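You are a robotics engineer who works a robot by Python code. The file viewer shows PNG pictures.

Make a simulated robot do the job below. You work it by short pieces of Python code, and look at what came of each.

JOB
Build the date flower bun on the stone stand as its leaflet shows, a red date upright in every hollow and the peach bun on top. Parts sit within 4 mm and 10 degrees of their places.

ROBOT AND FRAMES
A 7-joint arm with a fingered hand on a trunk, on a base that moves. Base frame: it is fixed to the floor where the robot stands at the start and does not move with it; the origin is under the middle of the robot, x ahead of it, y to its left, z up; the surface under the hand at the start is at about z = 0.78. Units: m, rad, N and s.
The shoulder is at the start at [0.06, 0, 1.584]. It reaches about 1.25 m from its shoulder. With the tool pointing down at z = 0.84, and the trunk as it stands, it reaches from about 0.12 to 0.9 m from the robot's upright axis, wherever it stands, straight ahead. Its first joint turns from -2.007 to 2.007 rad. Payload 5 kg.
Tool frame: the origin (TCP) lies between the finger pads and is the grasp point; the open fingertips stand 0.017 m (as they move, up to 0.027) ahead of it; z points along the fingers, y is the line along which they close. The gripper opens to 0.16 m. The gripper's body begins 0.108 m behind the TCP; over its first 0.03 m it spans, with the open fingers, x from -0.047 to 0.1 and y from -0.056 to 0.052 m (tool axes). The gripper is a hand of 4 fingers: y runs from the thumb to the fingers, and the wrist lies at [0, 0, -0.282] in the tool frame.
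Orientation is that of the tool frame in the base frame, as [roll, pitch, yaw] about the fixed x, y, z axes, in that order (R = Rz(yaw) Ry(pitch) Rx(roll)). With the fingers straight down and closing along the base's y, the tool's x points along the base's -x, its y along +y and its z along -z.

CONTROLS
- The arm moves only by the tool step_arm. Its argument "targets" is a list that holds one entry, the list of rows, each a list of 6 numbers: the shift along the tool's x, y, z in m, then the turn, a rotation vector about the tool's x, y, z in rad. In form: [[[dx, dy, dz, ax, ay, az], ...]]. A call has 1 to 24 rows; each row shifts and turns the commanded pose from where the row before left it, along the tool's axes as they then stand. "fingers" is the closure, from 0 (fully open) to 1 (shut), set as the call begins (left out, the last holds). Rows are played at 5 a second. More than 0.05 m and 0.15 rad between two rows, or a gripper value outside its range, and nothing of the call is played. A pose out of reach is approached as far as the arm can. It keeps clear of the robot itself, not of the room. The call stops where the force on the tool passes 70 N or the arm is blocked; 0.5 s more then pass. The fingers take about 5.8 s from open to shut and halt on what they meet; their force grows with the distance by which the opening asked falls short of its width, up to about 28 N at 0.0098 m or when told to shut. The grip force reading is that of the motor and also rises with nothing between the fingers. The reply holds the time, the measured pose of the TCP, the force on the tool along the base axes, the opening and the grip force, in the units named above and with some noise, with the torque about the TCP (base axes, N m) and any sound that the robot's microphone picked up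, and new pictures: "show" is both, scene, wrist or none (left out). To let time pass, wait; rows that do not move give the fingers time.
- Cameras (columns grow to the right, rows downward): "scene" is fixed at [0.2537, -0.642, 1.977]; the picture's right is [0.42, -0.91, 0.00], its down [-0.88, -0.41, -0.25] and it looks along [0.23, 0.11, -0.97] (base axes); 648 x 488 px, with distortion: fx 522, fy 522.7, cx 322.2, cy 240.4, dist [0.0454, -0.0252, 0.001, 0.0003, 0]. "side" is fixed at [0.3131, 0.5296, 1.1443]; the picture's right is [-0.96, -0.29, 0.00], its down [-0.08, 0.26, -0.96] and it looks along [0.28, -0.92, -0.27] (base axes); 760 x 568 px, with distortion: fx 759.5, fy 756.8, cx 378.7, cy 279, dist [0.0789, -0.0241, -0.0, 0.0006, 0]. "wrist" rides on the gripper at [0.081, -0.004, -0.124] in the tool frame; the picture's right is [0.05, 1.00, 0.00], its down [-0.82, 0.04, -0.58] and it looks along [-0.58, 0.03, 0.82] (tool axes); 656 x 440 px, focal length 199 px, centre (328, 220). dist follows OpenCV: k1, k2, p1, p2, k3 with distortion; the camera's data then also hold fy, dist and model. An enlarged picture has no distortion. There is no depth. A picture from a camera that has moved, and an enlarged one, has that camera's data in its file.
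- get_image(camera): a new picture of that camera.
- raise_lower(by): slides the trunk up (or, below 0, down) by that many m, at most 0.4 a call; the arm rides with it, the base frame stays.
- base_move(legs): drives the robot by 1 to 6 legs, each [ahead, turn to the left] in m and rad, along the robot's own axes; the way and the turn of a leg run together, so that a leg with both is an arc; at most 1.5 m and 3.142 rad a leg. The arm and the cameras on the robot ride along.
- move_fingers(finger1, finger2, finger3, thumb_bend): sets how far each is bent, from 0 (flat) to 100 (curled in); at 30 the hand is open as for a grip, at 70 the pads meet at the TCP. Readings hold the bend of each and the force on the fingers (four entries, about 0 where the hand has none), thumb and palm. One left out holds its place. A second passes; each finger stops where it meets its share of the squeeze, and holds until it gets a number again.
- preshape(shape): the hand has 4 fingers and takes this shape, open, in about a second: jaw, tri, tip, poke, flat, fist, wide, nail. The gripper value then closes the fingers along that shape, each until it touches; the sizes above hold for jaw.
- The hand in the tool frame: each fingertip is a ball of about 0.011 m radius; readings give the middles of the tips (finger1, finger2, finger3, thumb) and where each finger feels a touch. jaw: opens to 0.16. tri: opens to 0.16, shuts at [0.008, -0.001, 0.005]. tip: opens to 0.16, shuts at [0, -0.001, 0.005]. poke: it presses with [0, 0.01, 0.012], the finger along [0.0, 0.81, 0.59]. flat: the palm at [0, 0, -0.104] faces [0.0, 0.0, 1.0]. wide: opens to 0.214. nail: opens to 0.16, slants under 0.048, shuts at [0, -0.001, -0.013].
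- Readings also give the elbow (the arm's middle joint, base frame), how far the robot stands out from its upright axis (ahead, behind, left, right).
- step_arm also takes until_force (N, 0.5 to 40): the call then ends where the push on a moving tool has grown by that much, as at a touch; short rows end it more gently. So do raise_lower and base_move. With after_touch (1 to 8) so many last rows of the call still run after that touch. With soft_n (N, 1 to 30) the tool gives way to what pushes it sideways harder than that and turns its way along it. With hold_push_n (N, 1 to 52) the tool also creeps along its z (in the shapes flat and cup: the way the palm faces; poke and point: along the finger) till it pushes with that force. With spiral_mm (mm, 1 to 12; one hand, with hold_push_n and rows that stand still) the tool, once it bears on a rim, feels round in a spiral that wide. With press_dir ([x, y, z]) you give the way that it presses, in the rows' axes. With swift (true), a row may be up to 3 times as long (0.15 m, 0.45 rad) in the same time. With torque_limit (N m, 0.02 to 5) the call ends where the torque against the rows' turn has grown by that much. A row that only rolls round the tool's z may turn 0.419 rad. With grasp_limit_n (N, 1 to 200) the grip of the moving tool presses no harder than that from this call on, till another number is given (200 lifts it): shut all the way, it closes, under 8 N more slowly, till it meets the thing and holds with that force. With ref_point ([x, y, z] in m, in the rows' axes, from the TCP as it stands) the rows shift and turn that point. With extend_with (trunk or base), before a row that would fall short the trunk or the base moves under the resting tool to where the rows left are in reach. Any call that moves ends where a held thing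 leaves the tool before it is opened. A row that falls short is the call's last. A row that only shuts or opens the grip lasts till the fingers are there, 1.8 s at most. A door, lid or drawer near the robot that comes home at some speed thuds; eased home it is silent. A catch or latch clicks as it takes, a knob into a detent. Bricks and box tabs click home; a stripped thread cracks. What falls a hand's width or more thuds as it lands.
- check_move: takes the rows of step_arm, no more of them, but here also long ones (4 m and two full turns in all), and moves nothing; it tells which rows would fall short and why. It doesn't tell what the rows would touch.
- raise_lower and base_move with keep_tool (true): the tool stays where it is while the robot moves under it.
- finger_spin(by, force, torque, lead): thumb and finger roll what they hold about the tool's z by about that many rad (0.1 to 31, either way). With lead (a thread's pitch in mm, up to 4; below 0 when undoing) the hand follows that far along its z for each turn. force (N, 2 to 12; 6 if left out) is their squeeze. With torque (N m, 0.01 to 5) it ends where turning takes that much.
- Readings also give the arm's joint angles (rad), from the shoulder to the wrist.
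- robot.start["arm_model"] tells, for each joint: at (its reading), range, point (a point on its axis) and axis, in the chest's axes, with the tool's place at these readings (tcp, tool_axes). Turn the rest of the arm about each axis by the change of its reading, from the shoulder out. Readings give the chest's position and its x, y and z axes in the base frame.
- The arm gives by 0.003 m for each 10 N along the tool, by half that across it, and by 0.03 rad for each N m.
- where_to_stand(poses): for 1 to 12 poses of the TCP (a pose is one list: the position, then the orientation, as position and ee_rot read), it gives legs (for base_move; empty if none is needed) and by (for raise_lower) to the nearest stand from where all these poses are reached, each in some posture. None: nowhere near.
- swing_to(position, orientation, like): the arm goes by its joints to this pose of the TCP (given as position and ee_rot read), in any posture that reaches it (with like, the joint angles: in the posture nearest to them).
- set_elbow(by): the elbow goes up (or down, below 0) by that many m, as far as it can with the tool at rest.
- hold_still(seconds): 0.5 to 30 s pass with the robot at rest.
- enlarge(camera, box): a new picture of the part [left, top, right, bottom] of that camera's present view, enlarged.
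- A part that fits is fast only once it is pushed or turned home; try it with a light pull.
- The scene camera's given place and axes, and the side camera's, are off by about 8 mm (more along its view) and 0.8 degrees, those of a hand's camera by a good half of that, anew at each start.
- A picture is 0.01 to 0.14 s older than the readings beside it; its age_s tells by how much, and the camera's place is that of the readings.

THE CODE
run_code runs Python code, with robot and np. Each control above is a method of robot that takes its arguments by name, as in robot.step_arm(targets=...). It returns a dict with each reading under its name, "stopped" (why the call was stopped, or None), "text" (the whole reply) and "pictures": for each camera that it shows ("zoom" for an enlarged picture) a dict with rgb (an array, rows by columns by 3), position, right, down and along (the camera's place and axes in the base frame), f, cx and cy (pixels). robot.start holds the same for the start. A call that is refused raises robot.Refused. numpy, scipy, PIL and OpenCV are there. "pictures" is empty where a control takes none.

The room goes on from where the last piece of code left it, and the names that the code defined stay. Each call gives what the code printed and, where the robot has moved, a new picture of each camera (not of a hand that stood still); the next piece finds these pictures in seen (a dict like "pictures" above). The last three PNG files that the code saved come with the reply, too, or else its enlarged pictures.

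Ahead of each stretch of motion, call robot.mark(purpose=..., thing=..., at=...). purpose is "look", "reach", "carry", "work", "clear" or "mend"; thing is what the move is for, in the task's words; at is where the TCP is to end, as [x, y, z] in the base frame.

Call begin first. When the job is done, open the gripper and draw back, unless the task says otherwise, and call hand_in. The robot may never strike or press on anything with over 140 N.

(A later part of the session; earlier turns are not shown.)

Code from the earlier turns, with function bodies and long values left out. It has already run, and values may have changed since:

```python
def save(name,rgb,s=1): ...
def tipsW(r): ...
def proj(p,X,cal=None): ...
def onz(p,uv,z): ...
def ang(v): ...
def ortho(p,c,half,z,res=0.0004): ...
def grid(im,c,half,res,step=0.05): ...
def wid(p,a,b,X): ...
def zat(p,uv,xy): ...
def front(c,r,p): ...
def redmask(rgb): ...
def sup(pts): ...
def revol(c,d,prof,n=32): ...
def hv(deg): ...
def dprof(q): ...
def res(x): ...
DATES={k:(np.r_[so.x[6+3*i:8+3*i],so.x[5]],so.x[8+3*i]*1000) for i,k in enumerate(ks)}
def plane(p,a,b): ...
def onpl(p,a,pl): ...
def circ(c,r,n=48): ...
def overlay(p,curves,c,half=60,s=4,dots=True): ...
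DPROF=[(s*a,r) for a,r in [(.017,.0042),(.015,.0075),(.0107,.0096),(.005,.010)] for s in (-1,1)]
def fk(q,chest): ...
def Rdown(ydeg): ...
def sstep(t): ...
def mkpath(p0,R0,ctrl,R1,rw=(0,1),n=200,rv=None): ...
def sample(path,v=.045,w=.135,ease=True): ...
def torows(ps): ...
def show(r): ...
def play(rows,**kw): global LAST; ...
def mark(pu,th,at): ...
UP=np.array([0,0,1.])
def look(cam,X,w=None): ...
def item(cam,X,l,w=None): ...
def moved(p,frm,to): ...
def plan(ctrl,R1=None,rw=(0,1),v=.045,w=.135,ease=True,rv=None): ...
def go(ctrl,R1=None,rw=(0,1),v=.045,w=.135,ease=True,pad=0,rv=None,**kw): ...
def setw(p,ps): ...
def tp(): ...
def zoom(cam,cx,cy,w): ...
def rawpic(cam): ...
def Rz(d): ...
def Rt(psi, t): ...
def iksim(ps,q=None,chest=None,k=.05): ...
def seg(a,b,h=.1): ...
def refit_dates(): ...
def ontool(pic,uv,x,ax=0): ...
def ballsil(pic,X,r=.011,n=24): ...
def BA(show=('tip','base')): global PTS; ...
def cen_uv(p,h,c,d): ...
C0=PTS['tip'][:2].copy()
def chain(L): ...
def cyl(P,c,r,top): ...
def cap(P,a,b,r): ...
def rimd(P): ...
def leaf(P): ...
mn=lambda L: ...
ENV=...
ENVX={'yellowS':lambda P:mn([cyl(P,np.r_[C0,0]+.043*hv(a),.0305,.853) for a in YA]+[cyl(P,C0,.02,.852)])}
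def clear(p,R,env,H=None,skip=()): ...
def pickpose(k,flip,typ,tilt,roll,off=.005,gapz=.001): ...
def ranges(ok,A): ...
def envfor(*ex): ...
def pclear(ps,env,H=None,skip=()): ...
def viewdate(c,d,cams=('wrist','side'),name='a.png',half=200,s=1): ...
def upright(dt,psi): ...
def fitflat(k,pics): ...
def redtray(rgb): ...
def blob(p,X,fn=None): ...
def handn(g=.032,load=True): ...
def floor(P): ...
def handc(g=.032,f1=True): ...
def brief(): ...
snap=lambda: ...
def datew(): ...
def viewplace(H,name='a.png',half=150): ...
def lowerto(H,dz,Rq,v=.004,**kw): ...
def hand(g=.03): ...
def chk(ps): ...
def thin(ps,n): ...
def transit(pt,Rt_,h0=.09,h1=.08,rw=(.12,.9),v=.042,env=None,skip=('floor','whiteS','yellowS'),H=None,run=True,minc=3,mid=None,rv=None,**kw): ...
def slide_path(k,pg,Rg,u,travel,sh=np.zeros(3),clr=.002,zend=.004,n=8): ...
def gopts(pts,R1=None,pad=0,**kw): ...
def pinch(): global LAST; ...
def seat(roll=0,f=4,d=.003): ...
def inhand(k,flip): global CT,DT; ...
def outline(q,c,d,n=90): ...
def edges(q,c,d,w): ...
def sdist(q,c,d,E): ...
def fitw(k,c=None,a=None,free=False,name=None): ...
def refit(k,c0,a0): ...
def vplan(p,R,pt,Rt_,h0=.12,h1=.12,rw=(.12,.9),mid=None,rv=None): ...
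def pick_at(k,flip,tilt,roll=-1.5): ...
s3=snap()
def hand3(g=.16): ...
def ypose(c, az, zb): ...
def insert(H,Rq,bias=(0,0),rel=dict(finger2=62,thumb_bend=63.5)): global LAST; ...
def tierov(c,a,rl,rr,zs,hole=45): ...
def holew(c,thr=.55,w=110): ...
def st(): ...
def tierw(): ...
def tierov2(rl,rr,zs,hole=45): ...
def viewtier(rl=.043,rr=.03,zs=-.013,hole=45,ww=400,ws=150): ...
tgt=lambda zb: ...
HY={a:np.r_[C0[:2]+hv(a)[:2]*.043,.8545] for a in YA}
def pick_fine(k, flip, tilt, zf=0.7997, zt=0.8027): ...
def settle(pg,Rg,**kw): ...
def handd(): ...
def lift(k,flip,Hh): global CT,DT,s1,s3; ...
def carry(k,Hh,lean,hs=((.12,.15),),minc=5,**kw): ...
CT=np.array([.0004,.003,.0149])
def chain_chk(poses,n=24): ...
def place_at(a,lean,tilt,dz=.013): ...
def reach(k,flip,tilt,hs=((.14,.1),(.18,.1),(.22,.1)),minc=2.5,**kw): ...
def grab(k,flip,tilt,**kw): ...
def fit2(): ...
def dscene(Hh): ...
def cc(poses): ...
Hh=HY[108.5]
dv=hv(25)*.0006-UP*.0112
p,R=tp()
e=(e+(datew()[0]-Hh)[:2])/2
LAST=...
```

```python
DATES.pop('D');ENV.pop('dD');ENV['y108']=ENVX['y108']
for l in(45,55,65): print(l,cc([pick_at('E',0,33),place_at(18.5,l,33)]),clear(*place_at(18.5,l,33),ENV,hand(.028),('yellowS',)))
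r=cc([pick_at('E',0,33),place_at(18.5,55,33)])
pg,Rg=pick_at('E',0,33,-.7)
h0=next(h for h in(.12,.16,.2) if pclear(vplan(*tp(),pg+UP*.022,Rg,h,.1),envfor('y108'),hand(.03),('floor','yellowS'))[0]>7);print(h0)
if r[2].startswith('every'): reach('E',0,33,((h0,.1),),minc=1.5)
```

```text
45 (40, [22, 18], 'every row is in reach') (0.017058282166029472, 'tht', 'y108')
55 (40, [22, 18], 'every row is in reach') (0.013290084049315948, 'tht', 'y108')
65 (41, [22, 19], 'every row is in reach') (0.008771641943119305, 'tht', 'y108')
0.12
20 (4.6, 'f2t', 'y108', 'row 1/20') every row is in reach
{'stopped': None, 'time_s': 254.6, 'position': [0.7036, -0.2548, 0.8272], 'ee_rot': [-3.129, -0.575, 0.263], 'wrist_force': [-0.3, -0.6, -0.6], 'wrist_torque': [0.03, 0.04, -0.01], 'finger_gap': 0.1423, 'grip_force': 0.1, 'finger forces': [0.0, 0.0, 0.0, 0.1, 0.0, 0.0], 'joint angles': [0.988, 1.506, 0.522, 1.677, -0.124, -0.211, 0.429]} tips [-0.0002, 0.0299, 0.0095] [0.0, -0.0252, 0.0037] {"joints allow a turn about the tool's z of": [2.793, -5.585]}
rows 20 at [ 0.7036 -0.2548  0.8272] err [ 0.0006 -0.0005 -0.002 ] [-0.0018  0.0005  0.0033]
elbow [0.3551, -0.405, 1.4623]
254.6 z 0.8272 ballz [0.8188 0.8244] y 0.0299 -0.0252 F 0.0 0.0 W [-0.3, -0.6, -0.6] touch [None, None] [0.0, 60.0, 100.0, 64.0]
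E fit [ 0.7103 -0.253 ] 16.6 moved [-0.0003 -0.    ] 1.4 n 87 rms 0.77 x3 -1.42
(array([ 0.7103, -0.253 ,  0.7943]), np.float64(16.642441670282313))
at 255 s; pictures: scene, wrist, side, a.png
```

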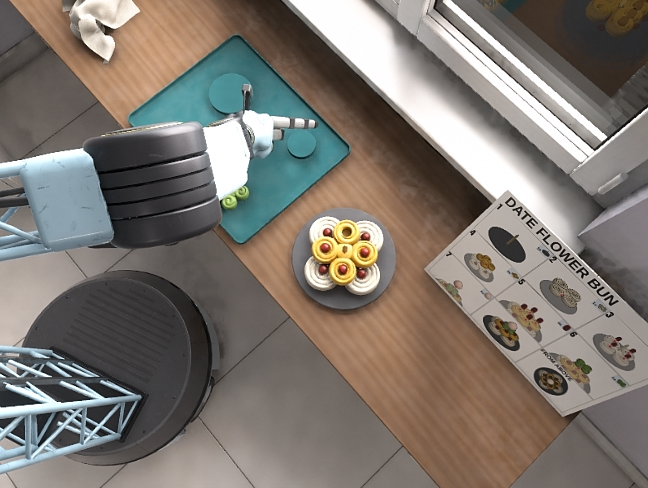

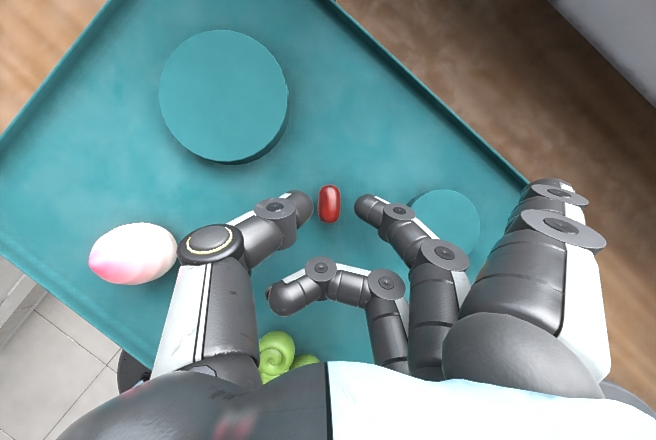

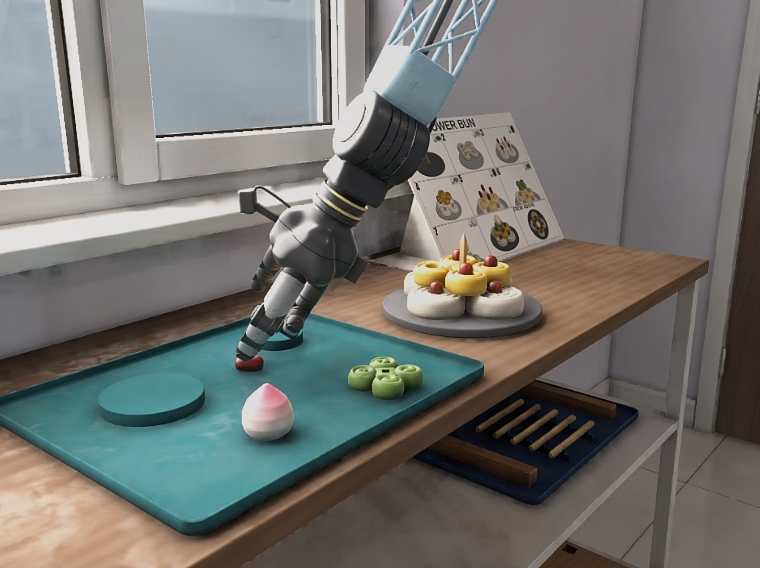

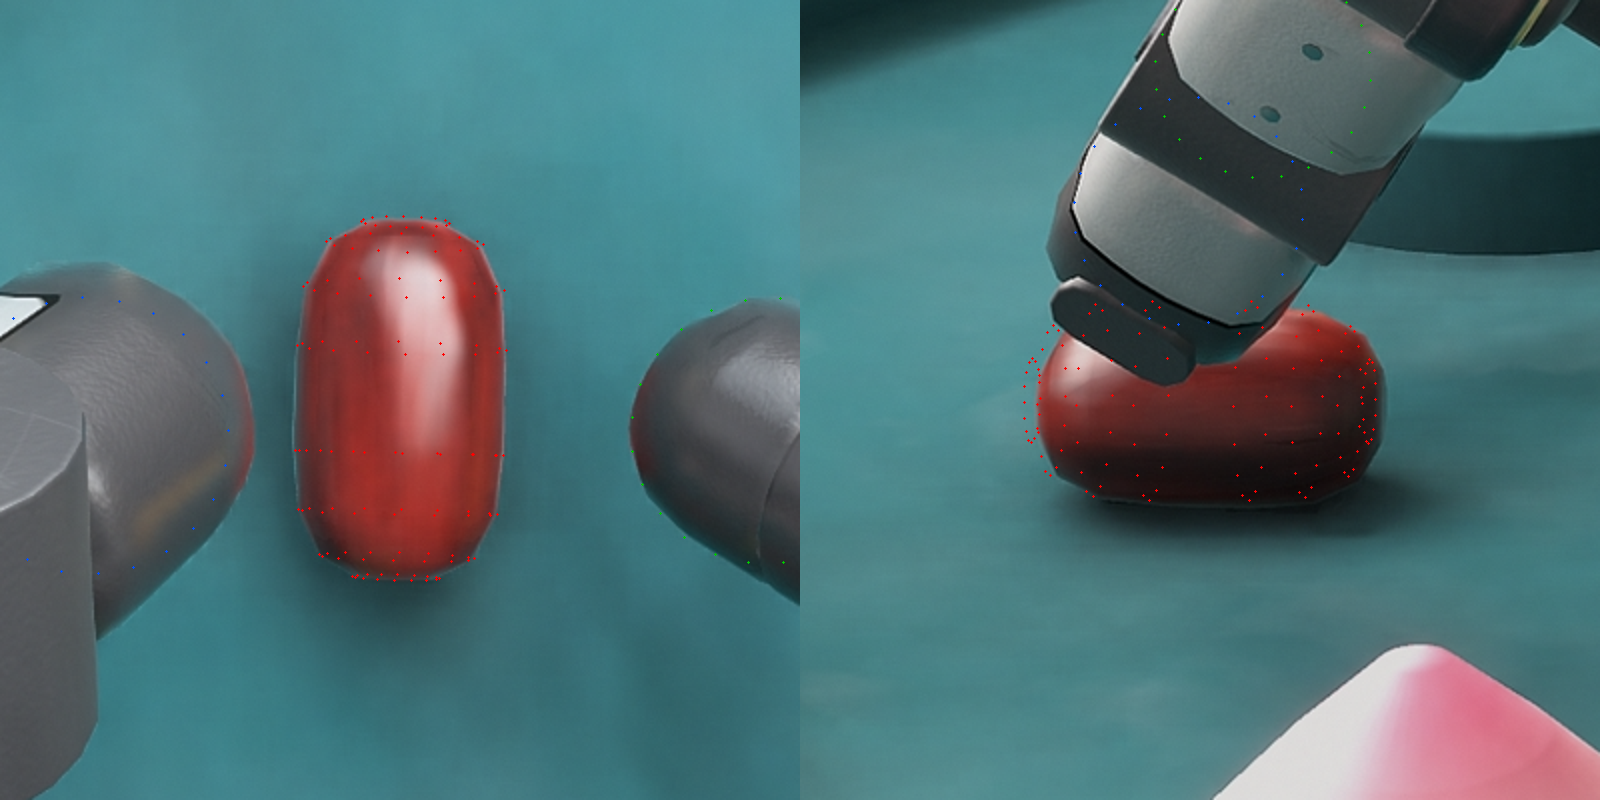

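```python
grab('E',0,33,zf=.7994,zt=.8035)
```

```text
roll 0.9 [ 0.7041 -0.2541  0.807 ]
every row is in reach (0.017199452088718425, 'f2', 'floor')
{'stopped': None, 'time_s': 256.1, 'position': [0.703, -0.2531, 0.8082], 'ee_rot': [3.125, -0.575, 0.296], 'wrist_force': [-0.3, -0.9, 1.2], 'wrist_torque': [-0.01, 0.01, -0.01], 'finger_gap': 0.1423, 'grip_force': 0.0, 'finger forces': [0.0, 0.0, 0.0, 0.0, 0.0, 0.0], 'joint angles': [0.984, 1.543, 0.515, 1.651, -0.147, -0.234, 0.41]} tips [-0.0002, 0.0299, 0.0095] [0.0, -0.0252, 0.0037] {"joints allow a turn about the tool's z of": [2.618, -5.585]}
rows 6 at [ 0.703  -0.2531  0.8082] err [-0.0011  0.001   0.0012] [ 0.0016  0.0014 -0.0035]
256.1 z 0.8082 ballz [0.8005 0.8047] y 0.0299 -0.0252 F 0.0 0.0 W [-0.3, -0.9, 1.2] touch [None, None] [0.0, 60.0, 100.0, 64.0]
E fit [ 0.7104 -0.2521] 16.9 moved [-0.0003 -0.0001] 0.2 n 78 rms 0.97 x3 -1.88
[-0.0014  0.0009  0.0157]
257.4 z 0.8084 ballz [0.8015 0.8055] y 0.0267 -0.0214 F 0.0 0.0 W [-0.08, 0.08, -0.13] touch [None, None] [0.0, 61.0, 100.0, 65.0]
257.9 z 0.8084 ballz [0.8028 0.8047] y 0.0258 -0.0209 F 0.0 0.0 W [0.51, -0.13, 0.15] touch [None, None] [0.0, 62.0, 100.0, 66.0]
258.4 z 0.8084 ballz [0.8019 0.805 ] y 0.0241 -0.0204 F 0.1 0.0 W [0.16, -0.05, 0.02] touch [None, None] [0.0, 63.0, 100.0, 66.0]
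258.9 z 0.8084 ballz [0.8022 0.8052] y 0.021 -0.0196 F 0.0 0.1 W [0.04, -0.25, -0.28] touch [None, None] [0.0, 64.0, 100.0, 67.0]
259.4 z 0.8084 ballz [0.8022 0.8051] y 0.0196 -0.0173 F 0.6 0.7 W [0.02, 0.02, -0.06] touch [([-0.0012, 0.0107, 0.0104], np.float64(0.7992)), ([-0.0022, -0.0056, 0.008], np.float64(0.8004))] [0.0, 65.0, 100.0, 68.0]
E fit [ 0.7104 -0.2526] 16.1 moved [-0.     -0.0006] -0.8 n 53 rms 0.79 x3 -1.63
CT [-0.0019  0.0015  0.0162] DT [0.8391 0.0043 0.544 ]
at 259 s; pictures: scene, wrist, side, a.png
```

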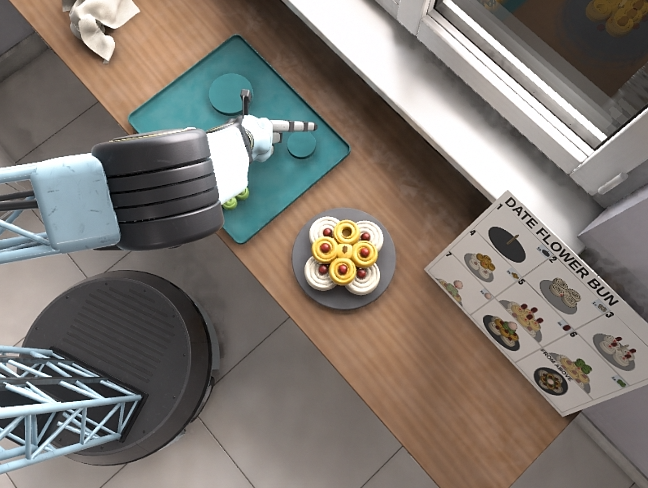

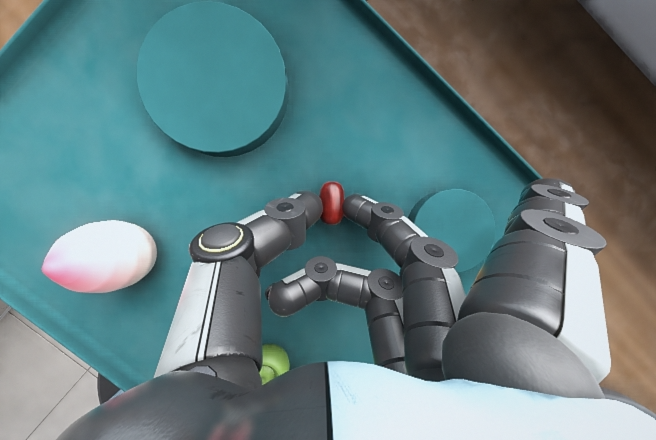

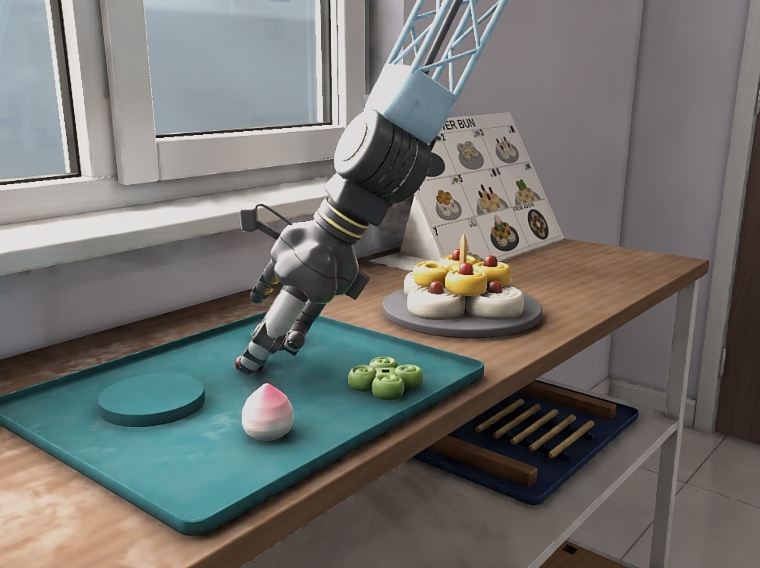

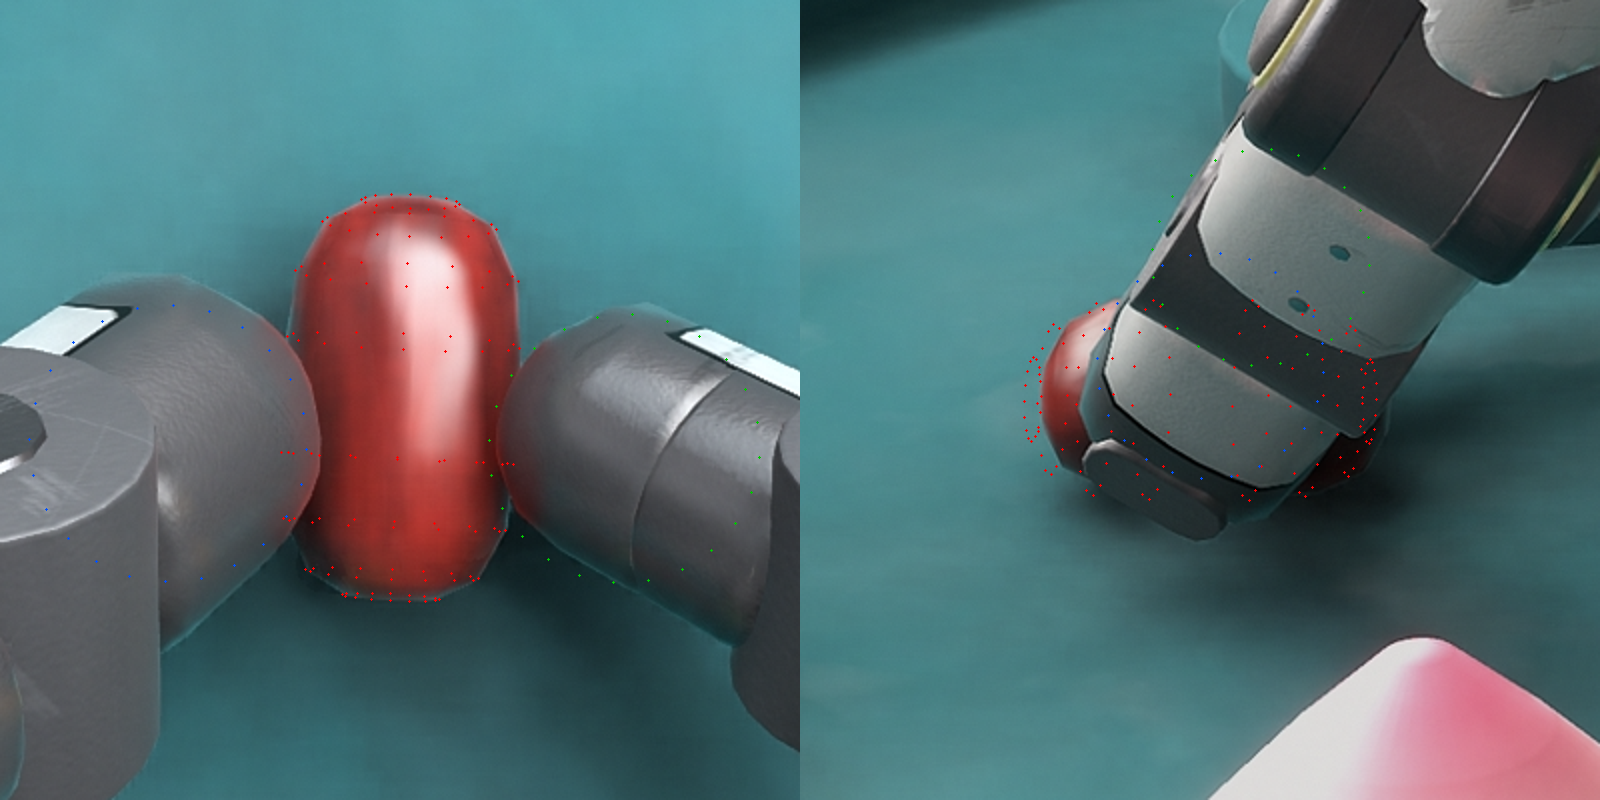

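```python
s0=snap();seat(0,5,.0045);inhand('E',0);s1=snap();save('b.png',np.hstack([s3,s0,s1]))
```

```text
{'stopped': "stopped in row 5: the force on the tool changed by as much as was asked; the commanded pose now lies on the row's line, as far along as the tool got", 'time_s': 261.1, 'position': [0.7033, -0.2539, 0.8067], 'ee_rot': [3.121, -0.575, 0.296], 'wrist_force': [-0.7, 1.0, 1.9], 'wrist_torque': [0.0, -0.02, 0.0], 'finger_gap': 0.1349, 'grip_force': 1.7, 'finger forces': [0.0, 1.2, 0.1, 0.1, 2.2, 0.0], 'joint angles': [0.984, 1.546, 0.515, 1.648, -0.148, -0.234, 0.41]} tips [0.0003, 0.0208, 0.008] [-0.0009, -0.0166, 0.0054] {'touch': [None, [-0.0023, 0.012, 0.0101], None, [-0.0025, -0.0064, 0.0083]], "joints allow a turn about the tool's z of": [2.618, -5.585], 'stopped in row 5': "the force on the tool changed by as much as was asked; the commanded pose now lies on the row's line, as far along as the tool got"}
rows 5 at [ 0.7033 -0.2539  0.8067] err [ 0.0003 -0.0009  0.0028] [0. 0. 0.]
261.1 z 0.8067 ballz [0.8005 0.8014] y 0.0208 -0.0166 F 1.2 2.2 W [-0.7, 1.0, 1.9] touch [([-0.0023, 0.012, 0.0101], np.float64(0.7972)), ([-0.0025, -0.0064, 0.0083], np.float64(0.7983))] [0.0, 64.0, 100.0, 69.0]
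E fit [ 0.7111 -0.2542] 17.6 moved [ 0.0006 -0.0022] 0.7 n 52 rms 0.66 x3 -1.59
CT [-0.0009  0.0023  0.0149] DT [ 0.8391 -0.0223  0.5435]
at 261 s; pictures: scene, wrist, side, b.png
```

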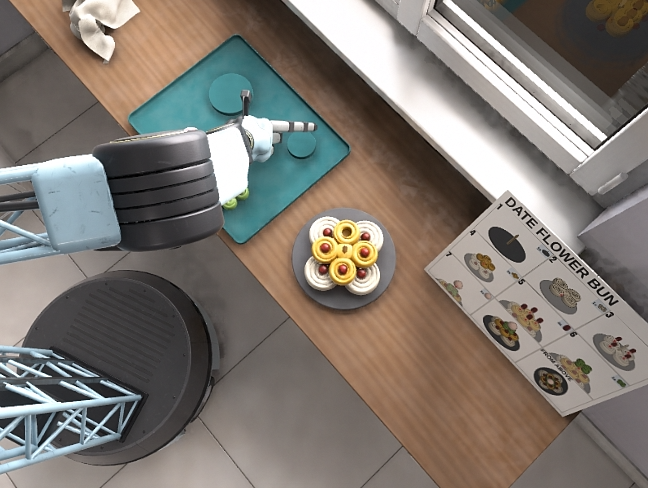

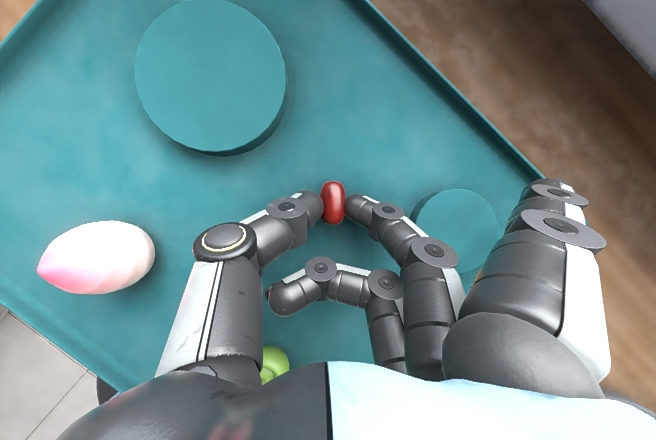

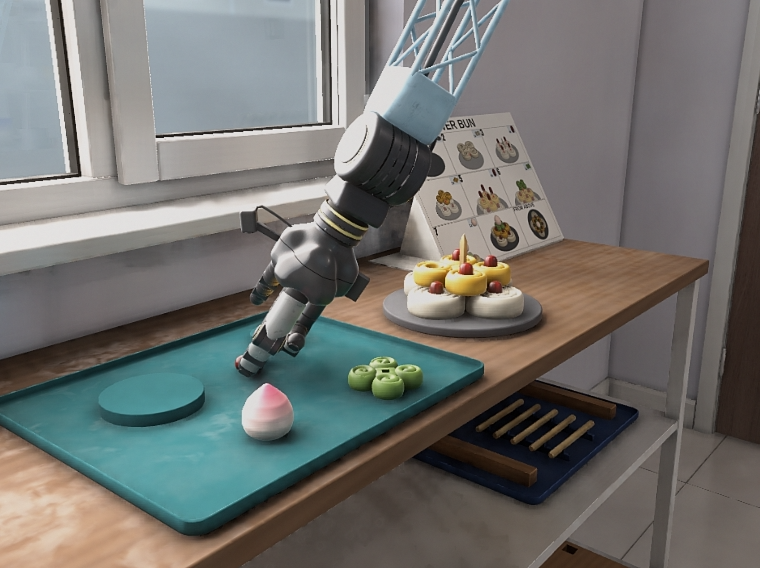

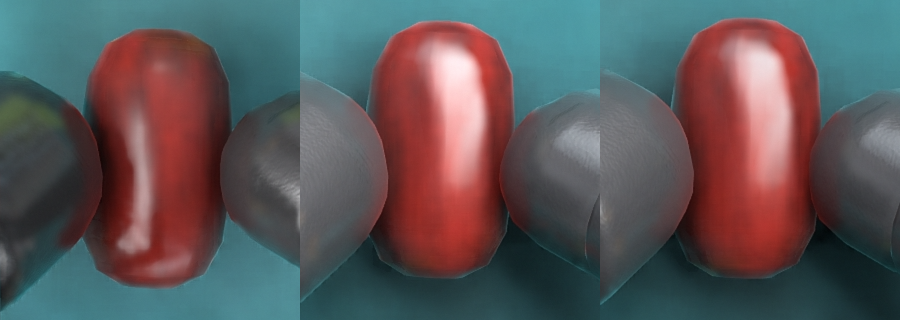

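```python
Hh=HY[18.5];mark('carry','red date',Hh+UP*.02)
p,R=tp();go([p+UP*.013],v=.004,ease=False);brief();s3=snap();F=LAST['finger forces'];save('b.png',np.hstack([s1,s3]))
if min(F[1],F[4])>.6:
    c0=CT;CT,DT=fit2()
    if np.linalg.norm(CT-c0)<.002:
        Rq=carry('E',Hh,50,((.12,.12),(.14,.15)));dscene(Hh)
```

```text
{'stopped': None, 'time_s': 262.4, 'position': [0.7033, -0.2536, 0.8185], 'ee_rot': [3.121, -0.575, 0.295], 'wrist_force': [0.6, 0.6, 0.7], 'wrist_torque': [0.04, 0.03, 0.0], 'finger_gap': 0.1347, 'grip_force': 1.2, 'finger forces': [0.0, 1.2, 0.0, 0.0, 1.2, 0.1], 'joint angles': [0.984, 1.522, 0.515, 1.669, -0.14, -0.234, 0.414]} tips [0.0003, 0.0208, 0.008] [-0.0009, -0.0166, 0.0054] {'touch': [None, [-0.002, 0.0124, 0.0119], None, [-0.0014, -0.0062, 0.0081]], "joints allow a turn about the tool's z of": [2.793, -5.585]}
rows 4 at [ 0.7033 -0.2536  0.8185] err [ 0.      0.0003 -0.0012] [ 0.     0.    -0.001]
262.4 z 0.8185 ballz [0.8123 0.8132] y 0.0208 -0.0166 F 1.2 1.2 W [0.6, 0.6, 0.7] touch [([-0.002, 0.0124, 0.0119], np.float64(0.8076)), ([-0.0014, -0.0062, 0.0081], np.float64(0.8108))] [0.0, 64.0, 100.0, 69.0]
n 60 rms 0.67 shift tool [ 0.0002  0.0001 -0.    ] deg 0.2995627663303579
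17 (10.7, 'date', 'yellowS', 'row 17/17') every row is in reach
{'stopped': None, 'time_s': 266.3, 'position': [0.5586, -0.5422, 0.8877], 'ee_rot': [3.108, 0.994, 0.848], 'wrist_force': [-0.2, 0.0, -0.4], 'wrist_torque': [0.01, 0.0, 0.0], 'finger_gap': 0.1347, 'grip_force': 1.3, 'finger forces': [0.0, 1.3, 0.0, 0.1, 1.1, 0.0], 'joint angles': [0.124, 1.688, -0.677, 1.134, -0.246, 0.846, 0.693]} tips [0.0003, 0.0208, 0.008] [-0.0009, -0.0166, 0.0054] {'touch': [None, [-0.0019, 0.012, 0.0111], None, [-0.0014, -0.0062, 0.0079]], "joints allow a turn about the tool's z of": [2.618, -4.014]}
rows 17 at [ 0.5586 -0.5422  0.8877] err [ 0.002  -0.0012 -0.0013] [ 0.0006 -0.0021  0.0035]
elbow [0.5477, -0.0883, 1.3767]
266.3 z 0.8877 ballz [0.8835 0.8852] y 0.0208 -0.0166 F 1.3 1.1 W [-0.2, 0.0, -0.4] touch [([-0.0019, 0.012, 0.0111], np.float64(0.8835)), ([-0.0014, -0.0062, 0.0079], np.float64(0.8845))] [0.0, 64.0, 100.0, 69.0]
date-hollow [ 0.002  -0.0012  0.0257] tilt [ 0.002  0.001 -1.   ]
seen off [ 0.0026 -0.0019] w 52.0 56.6
at 266 s; pictures: scene, wrist, side, b.png, a.png
```

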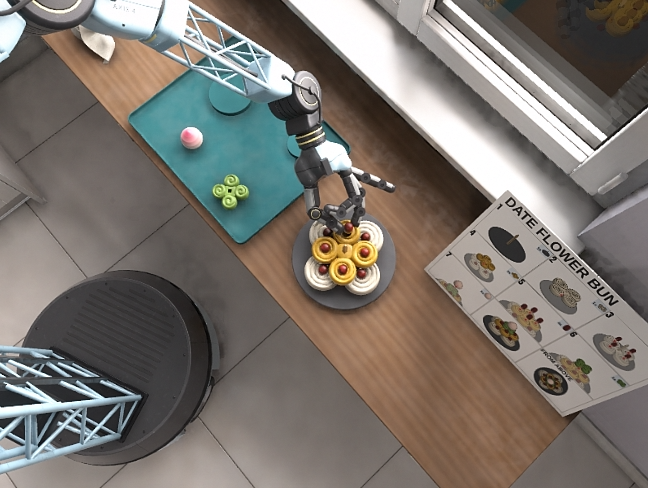

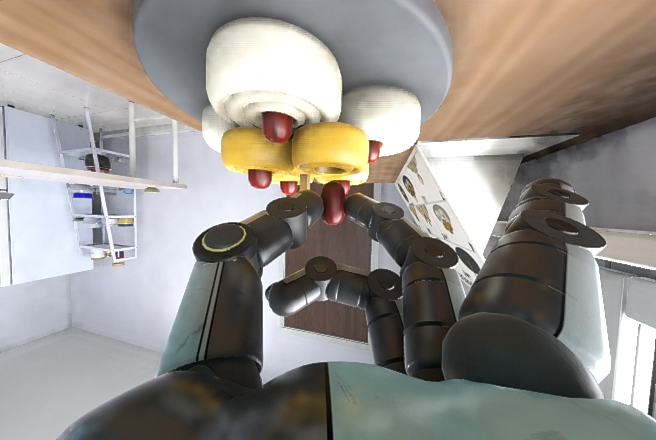

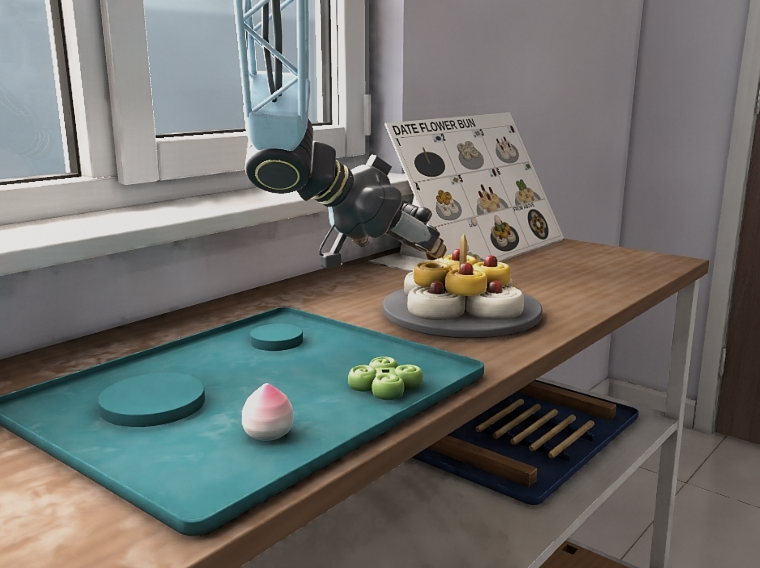

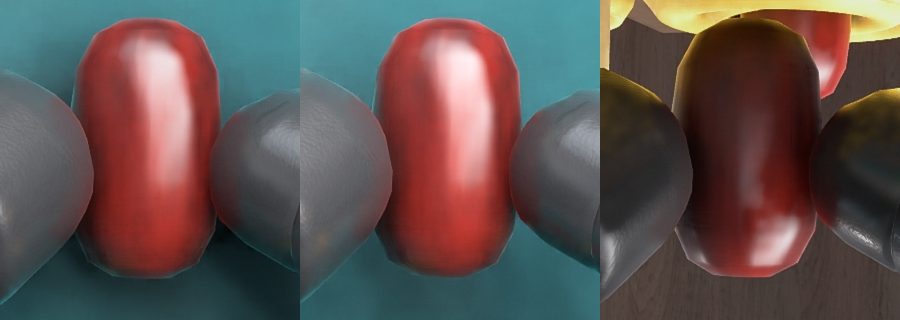

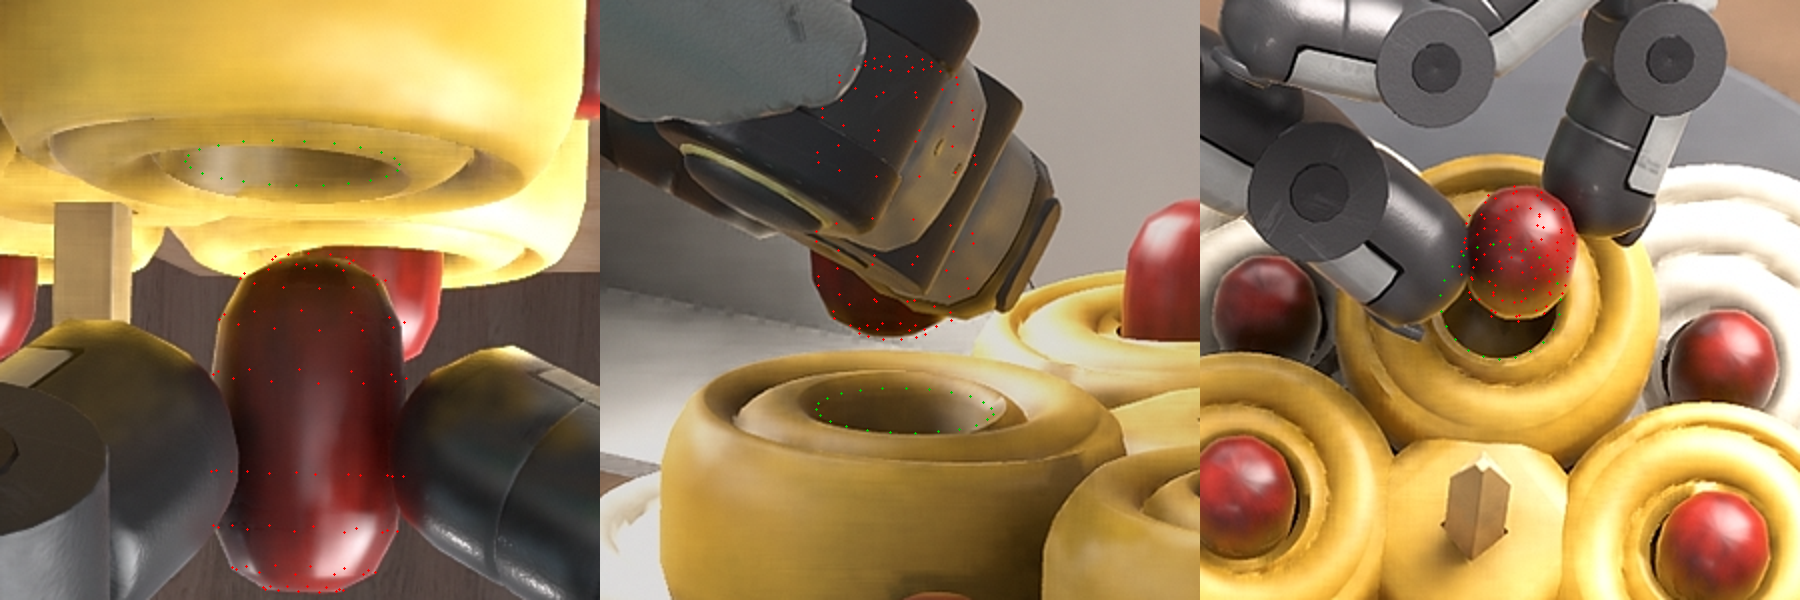

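```python
G0=PTS['green']
def gpose(c,az,zb,span=.108,zt=.011):
    a=np.degrees(np.arctan2(.015,span));R=Rdown(az-a)
    return np.r_[c[:2],zb]-R@[.0079,0.002,zt],R
for az in(22.3,112.3,202.3,292.3):
    p_,R_=gpose(G0,az,.8);print(az,clear(p_-UP*.005,R_,envfor('green','floor','dE'),hand3(.112)))
for az in(-26.5,63.5):
    p_,R_=gpose(C0,az,.8535+.015);print('place',az,clear(p_-UP*.005,R_,{**envfor('green','yellowS'),'y18':ENVX['y18']},hand3(.085)))
p,R=tp();dv=np.array([-.0021,.0014,-.0128])
gopts([p+dv*[min(1,s*1.8),min(1,s*1.8),s] for s in(.25,.55,.82,1)]);brief();e=dscene(Hh);viewplace(Hh,'b.png');e=(e+(datew()[0]-Hh)[:2])/2
if np.linalg.norm(e)<.0016 and max(LAST['finger forces'])<1.6:
    mark('clear','red date',tp()[0]+UP*.06)
    LAST=robot.move_fingers(finger1=42,finger2=42,thumb_bend=43);brief();viewplace(Hh)
```

```text
22.3 (-0.00020014933278404354, 'tht', 'rim')
112.3 (-0.002741114166688427, 'f1', 'rim')
202.3 (-0.0023418713034266654, 'f2t', 'rim')
292.3 (0.000684648780856559, 'tht', 'rim')
place -26.5 (0.004798687473134014, 'f2t', 'y288')
place 63.5 (0.004798687473134014, 'f2t', 'y18')
{'stopped': None, 'time_s': 267.6, 'position': [0.5562, -0.541, 0.8788], 'ee_rot': [3.107, 0.994, 0.848], 'wrist_force': [-0.5, 0.5, -0.3], 'wrist_torque': [0.0, 0.03, 0.02], 'finger_gap': 0.1347, 'grip_force': 0.8, 'finger forces': [0.1, 1.3, 0.1, 0.0, 1.2, 0.1], 'joint angles': [0.122, 1.703, -0.675, 1.129, -0.244, 0.84, 0.703]} tips [0.0003, 0.0208, 0.008] [-0.0009, -0.0166, 0.0054] {'touch': [None, [-0.0018, 0.0115, 0.0114], None, [-0.0018, -0.0059, 0.0078]], "joints allow a turn about the tool's z of": [2.443, -4.014]}
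err [-0.0003 -0.0002  0.0039]
267.6 z 0.8788 ballz [0.8746 0.8763] y 0.0208 -0.0166 F 1.3 1.2 W [-0.5, 0.5, -0.3] touch [([-0.0018, 0.0115, 0.0114], np.float64(0.8743)), ([-0.0018, -0.0059, 0.0078], np.float64(0.8759))] [0.0, 64.0, 100.0, 69.0]
seen off [-0.0014  0.0006] w 53.0 56.1
date-hollow [-0.0004  0.      0.0168] tilt [ 0.003  0.    -1.   ]
268.9 z 0.8786 ballz [0.8737 0.874 ] y 0.0287 -0.0262 F 0.1 0.1 W [0.01, 0.09, 0.24] touch [None, None] [6.0, 60.0, 100.0, 67.0]
date-hollow [-0.0004 -0.0002  0.0166] tilt [ 0.003  0.    -1.   ]
at 269 s; pictures: scene, wrist, side, b.png, a.png
```

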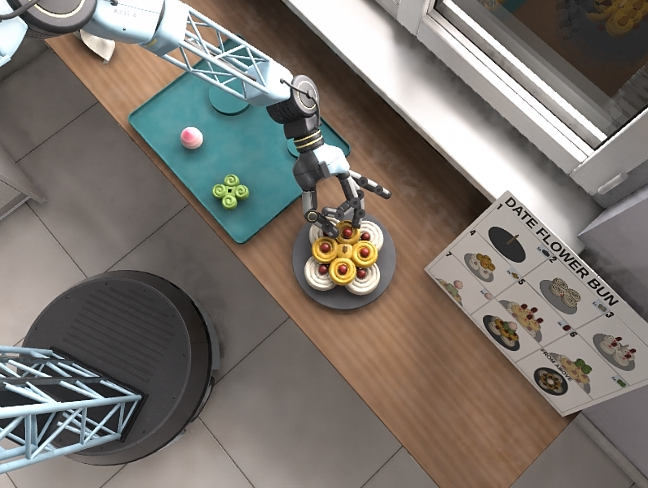

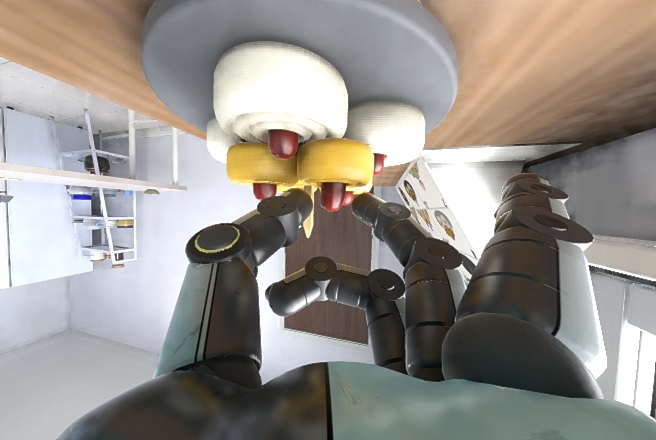

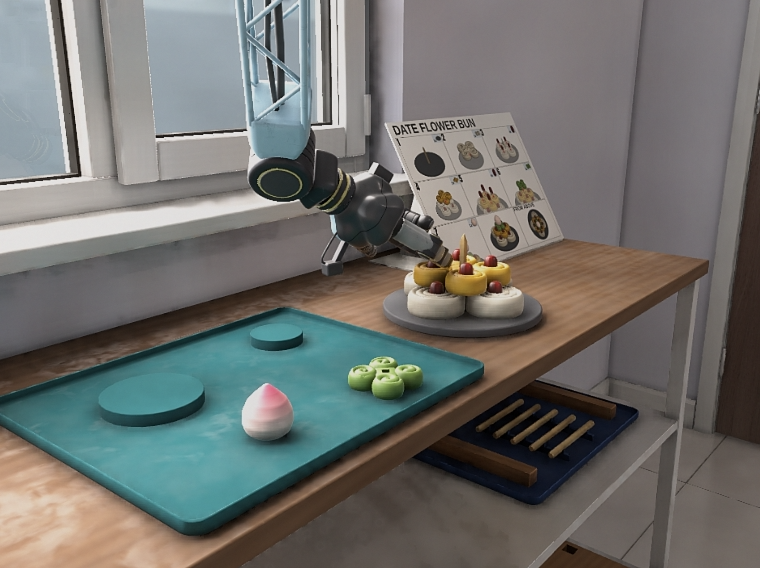

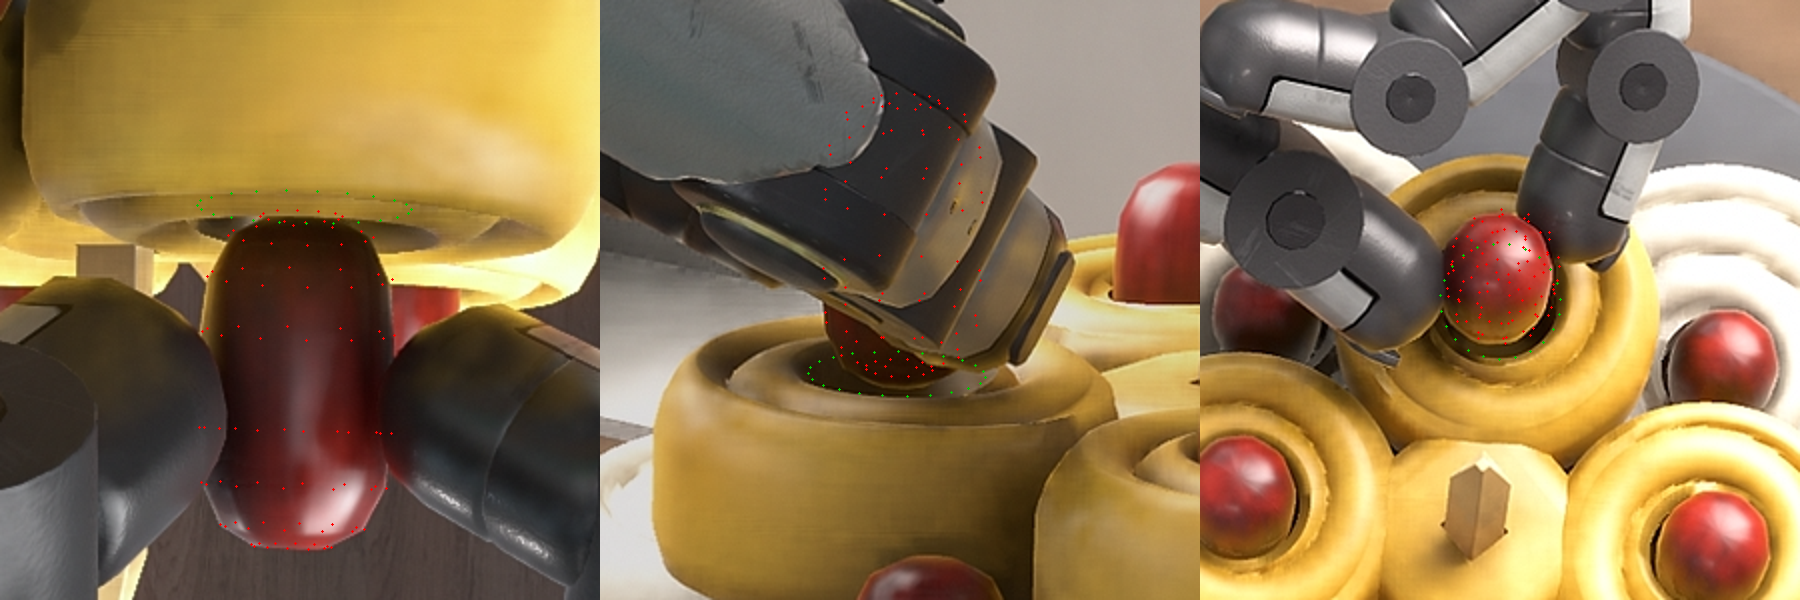

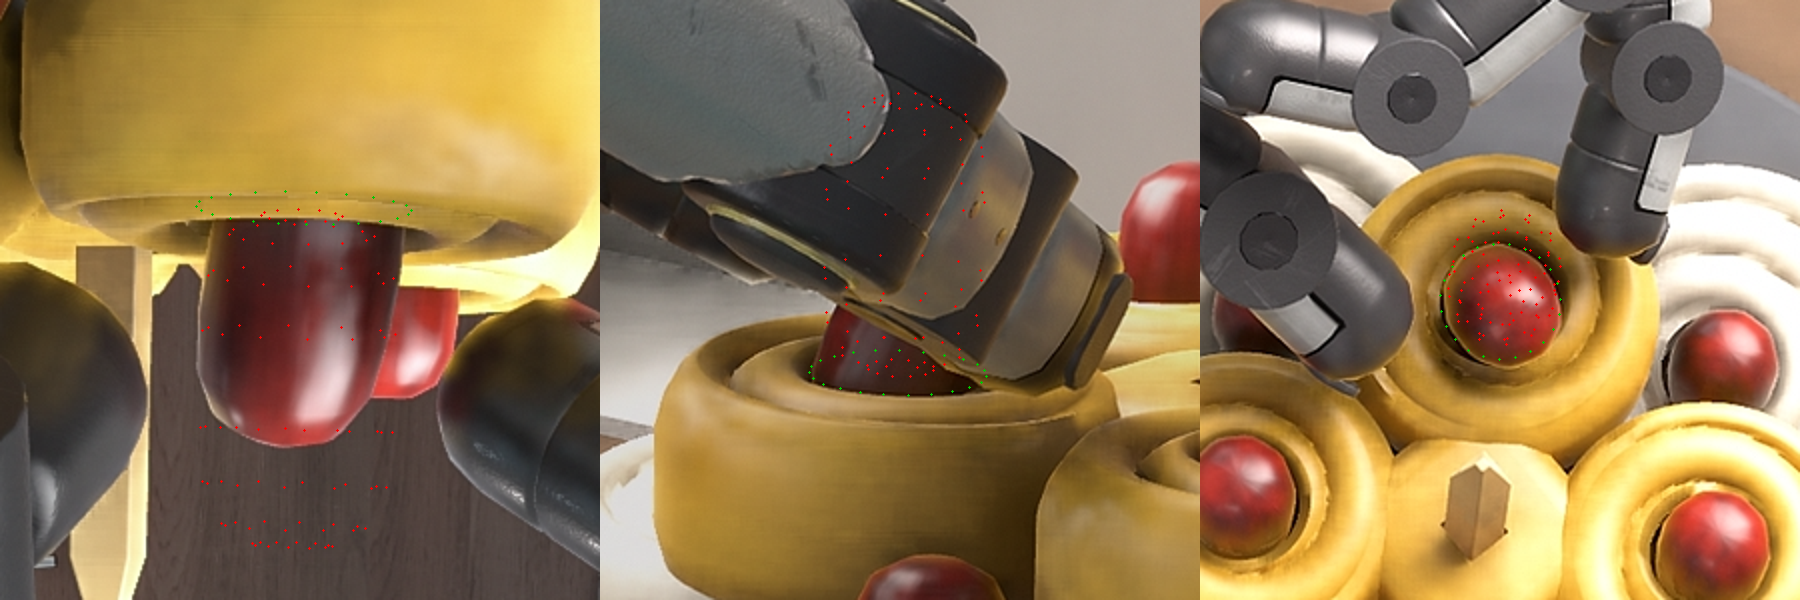

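```python
X=Hh+UP*.012;QW=look('wrist',X,110);QS=look('scene',X,108);QD=look('side',X,126)
save('a.png',np.hstack([overlay(QW,[],X,200,2),overlay(QS,[circ(Hh-UP*.001,.011,24)],X,50,8)]))
for q in(QW,QS,QD): print(proj(q,np.array([X])))
print(LAST['time_s'],tipsW(LAST))
def pose_d(az,tl,zc,off=0):
    d=hv(az)*np.sin(np.radians(tl))+UP*np.cos(np.radians(tl));return Hh-UP*.003+d*zc+hv(az)*off,d
c,d=pose_d(205,17,.0095)
save('b.png',np.hstack([overlay(QW,[revol(c,d,DPROF,24)],X,200,2)[100:700,100:700],overlay(QS,[revol(c,d,DPROF,24)],X,50,6),overlay(QD,[revol(c,d,DPROF,24)],X,100,3)]))
```

```text
[[327.837  219.8482]]
[[324.1648 243.7706]]
[[380.2752 283.8199]]
268.9 [[ 0.6643 -0.5977  0.8618]
 [ 0.5728 -0.5663  0.8737]
 [ 0.5529 -0.5034  0.9318]
 [ 0.5316 -0.53    0.874 ]]
at 269 s; pictures: a.png, b.png
```

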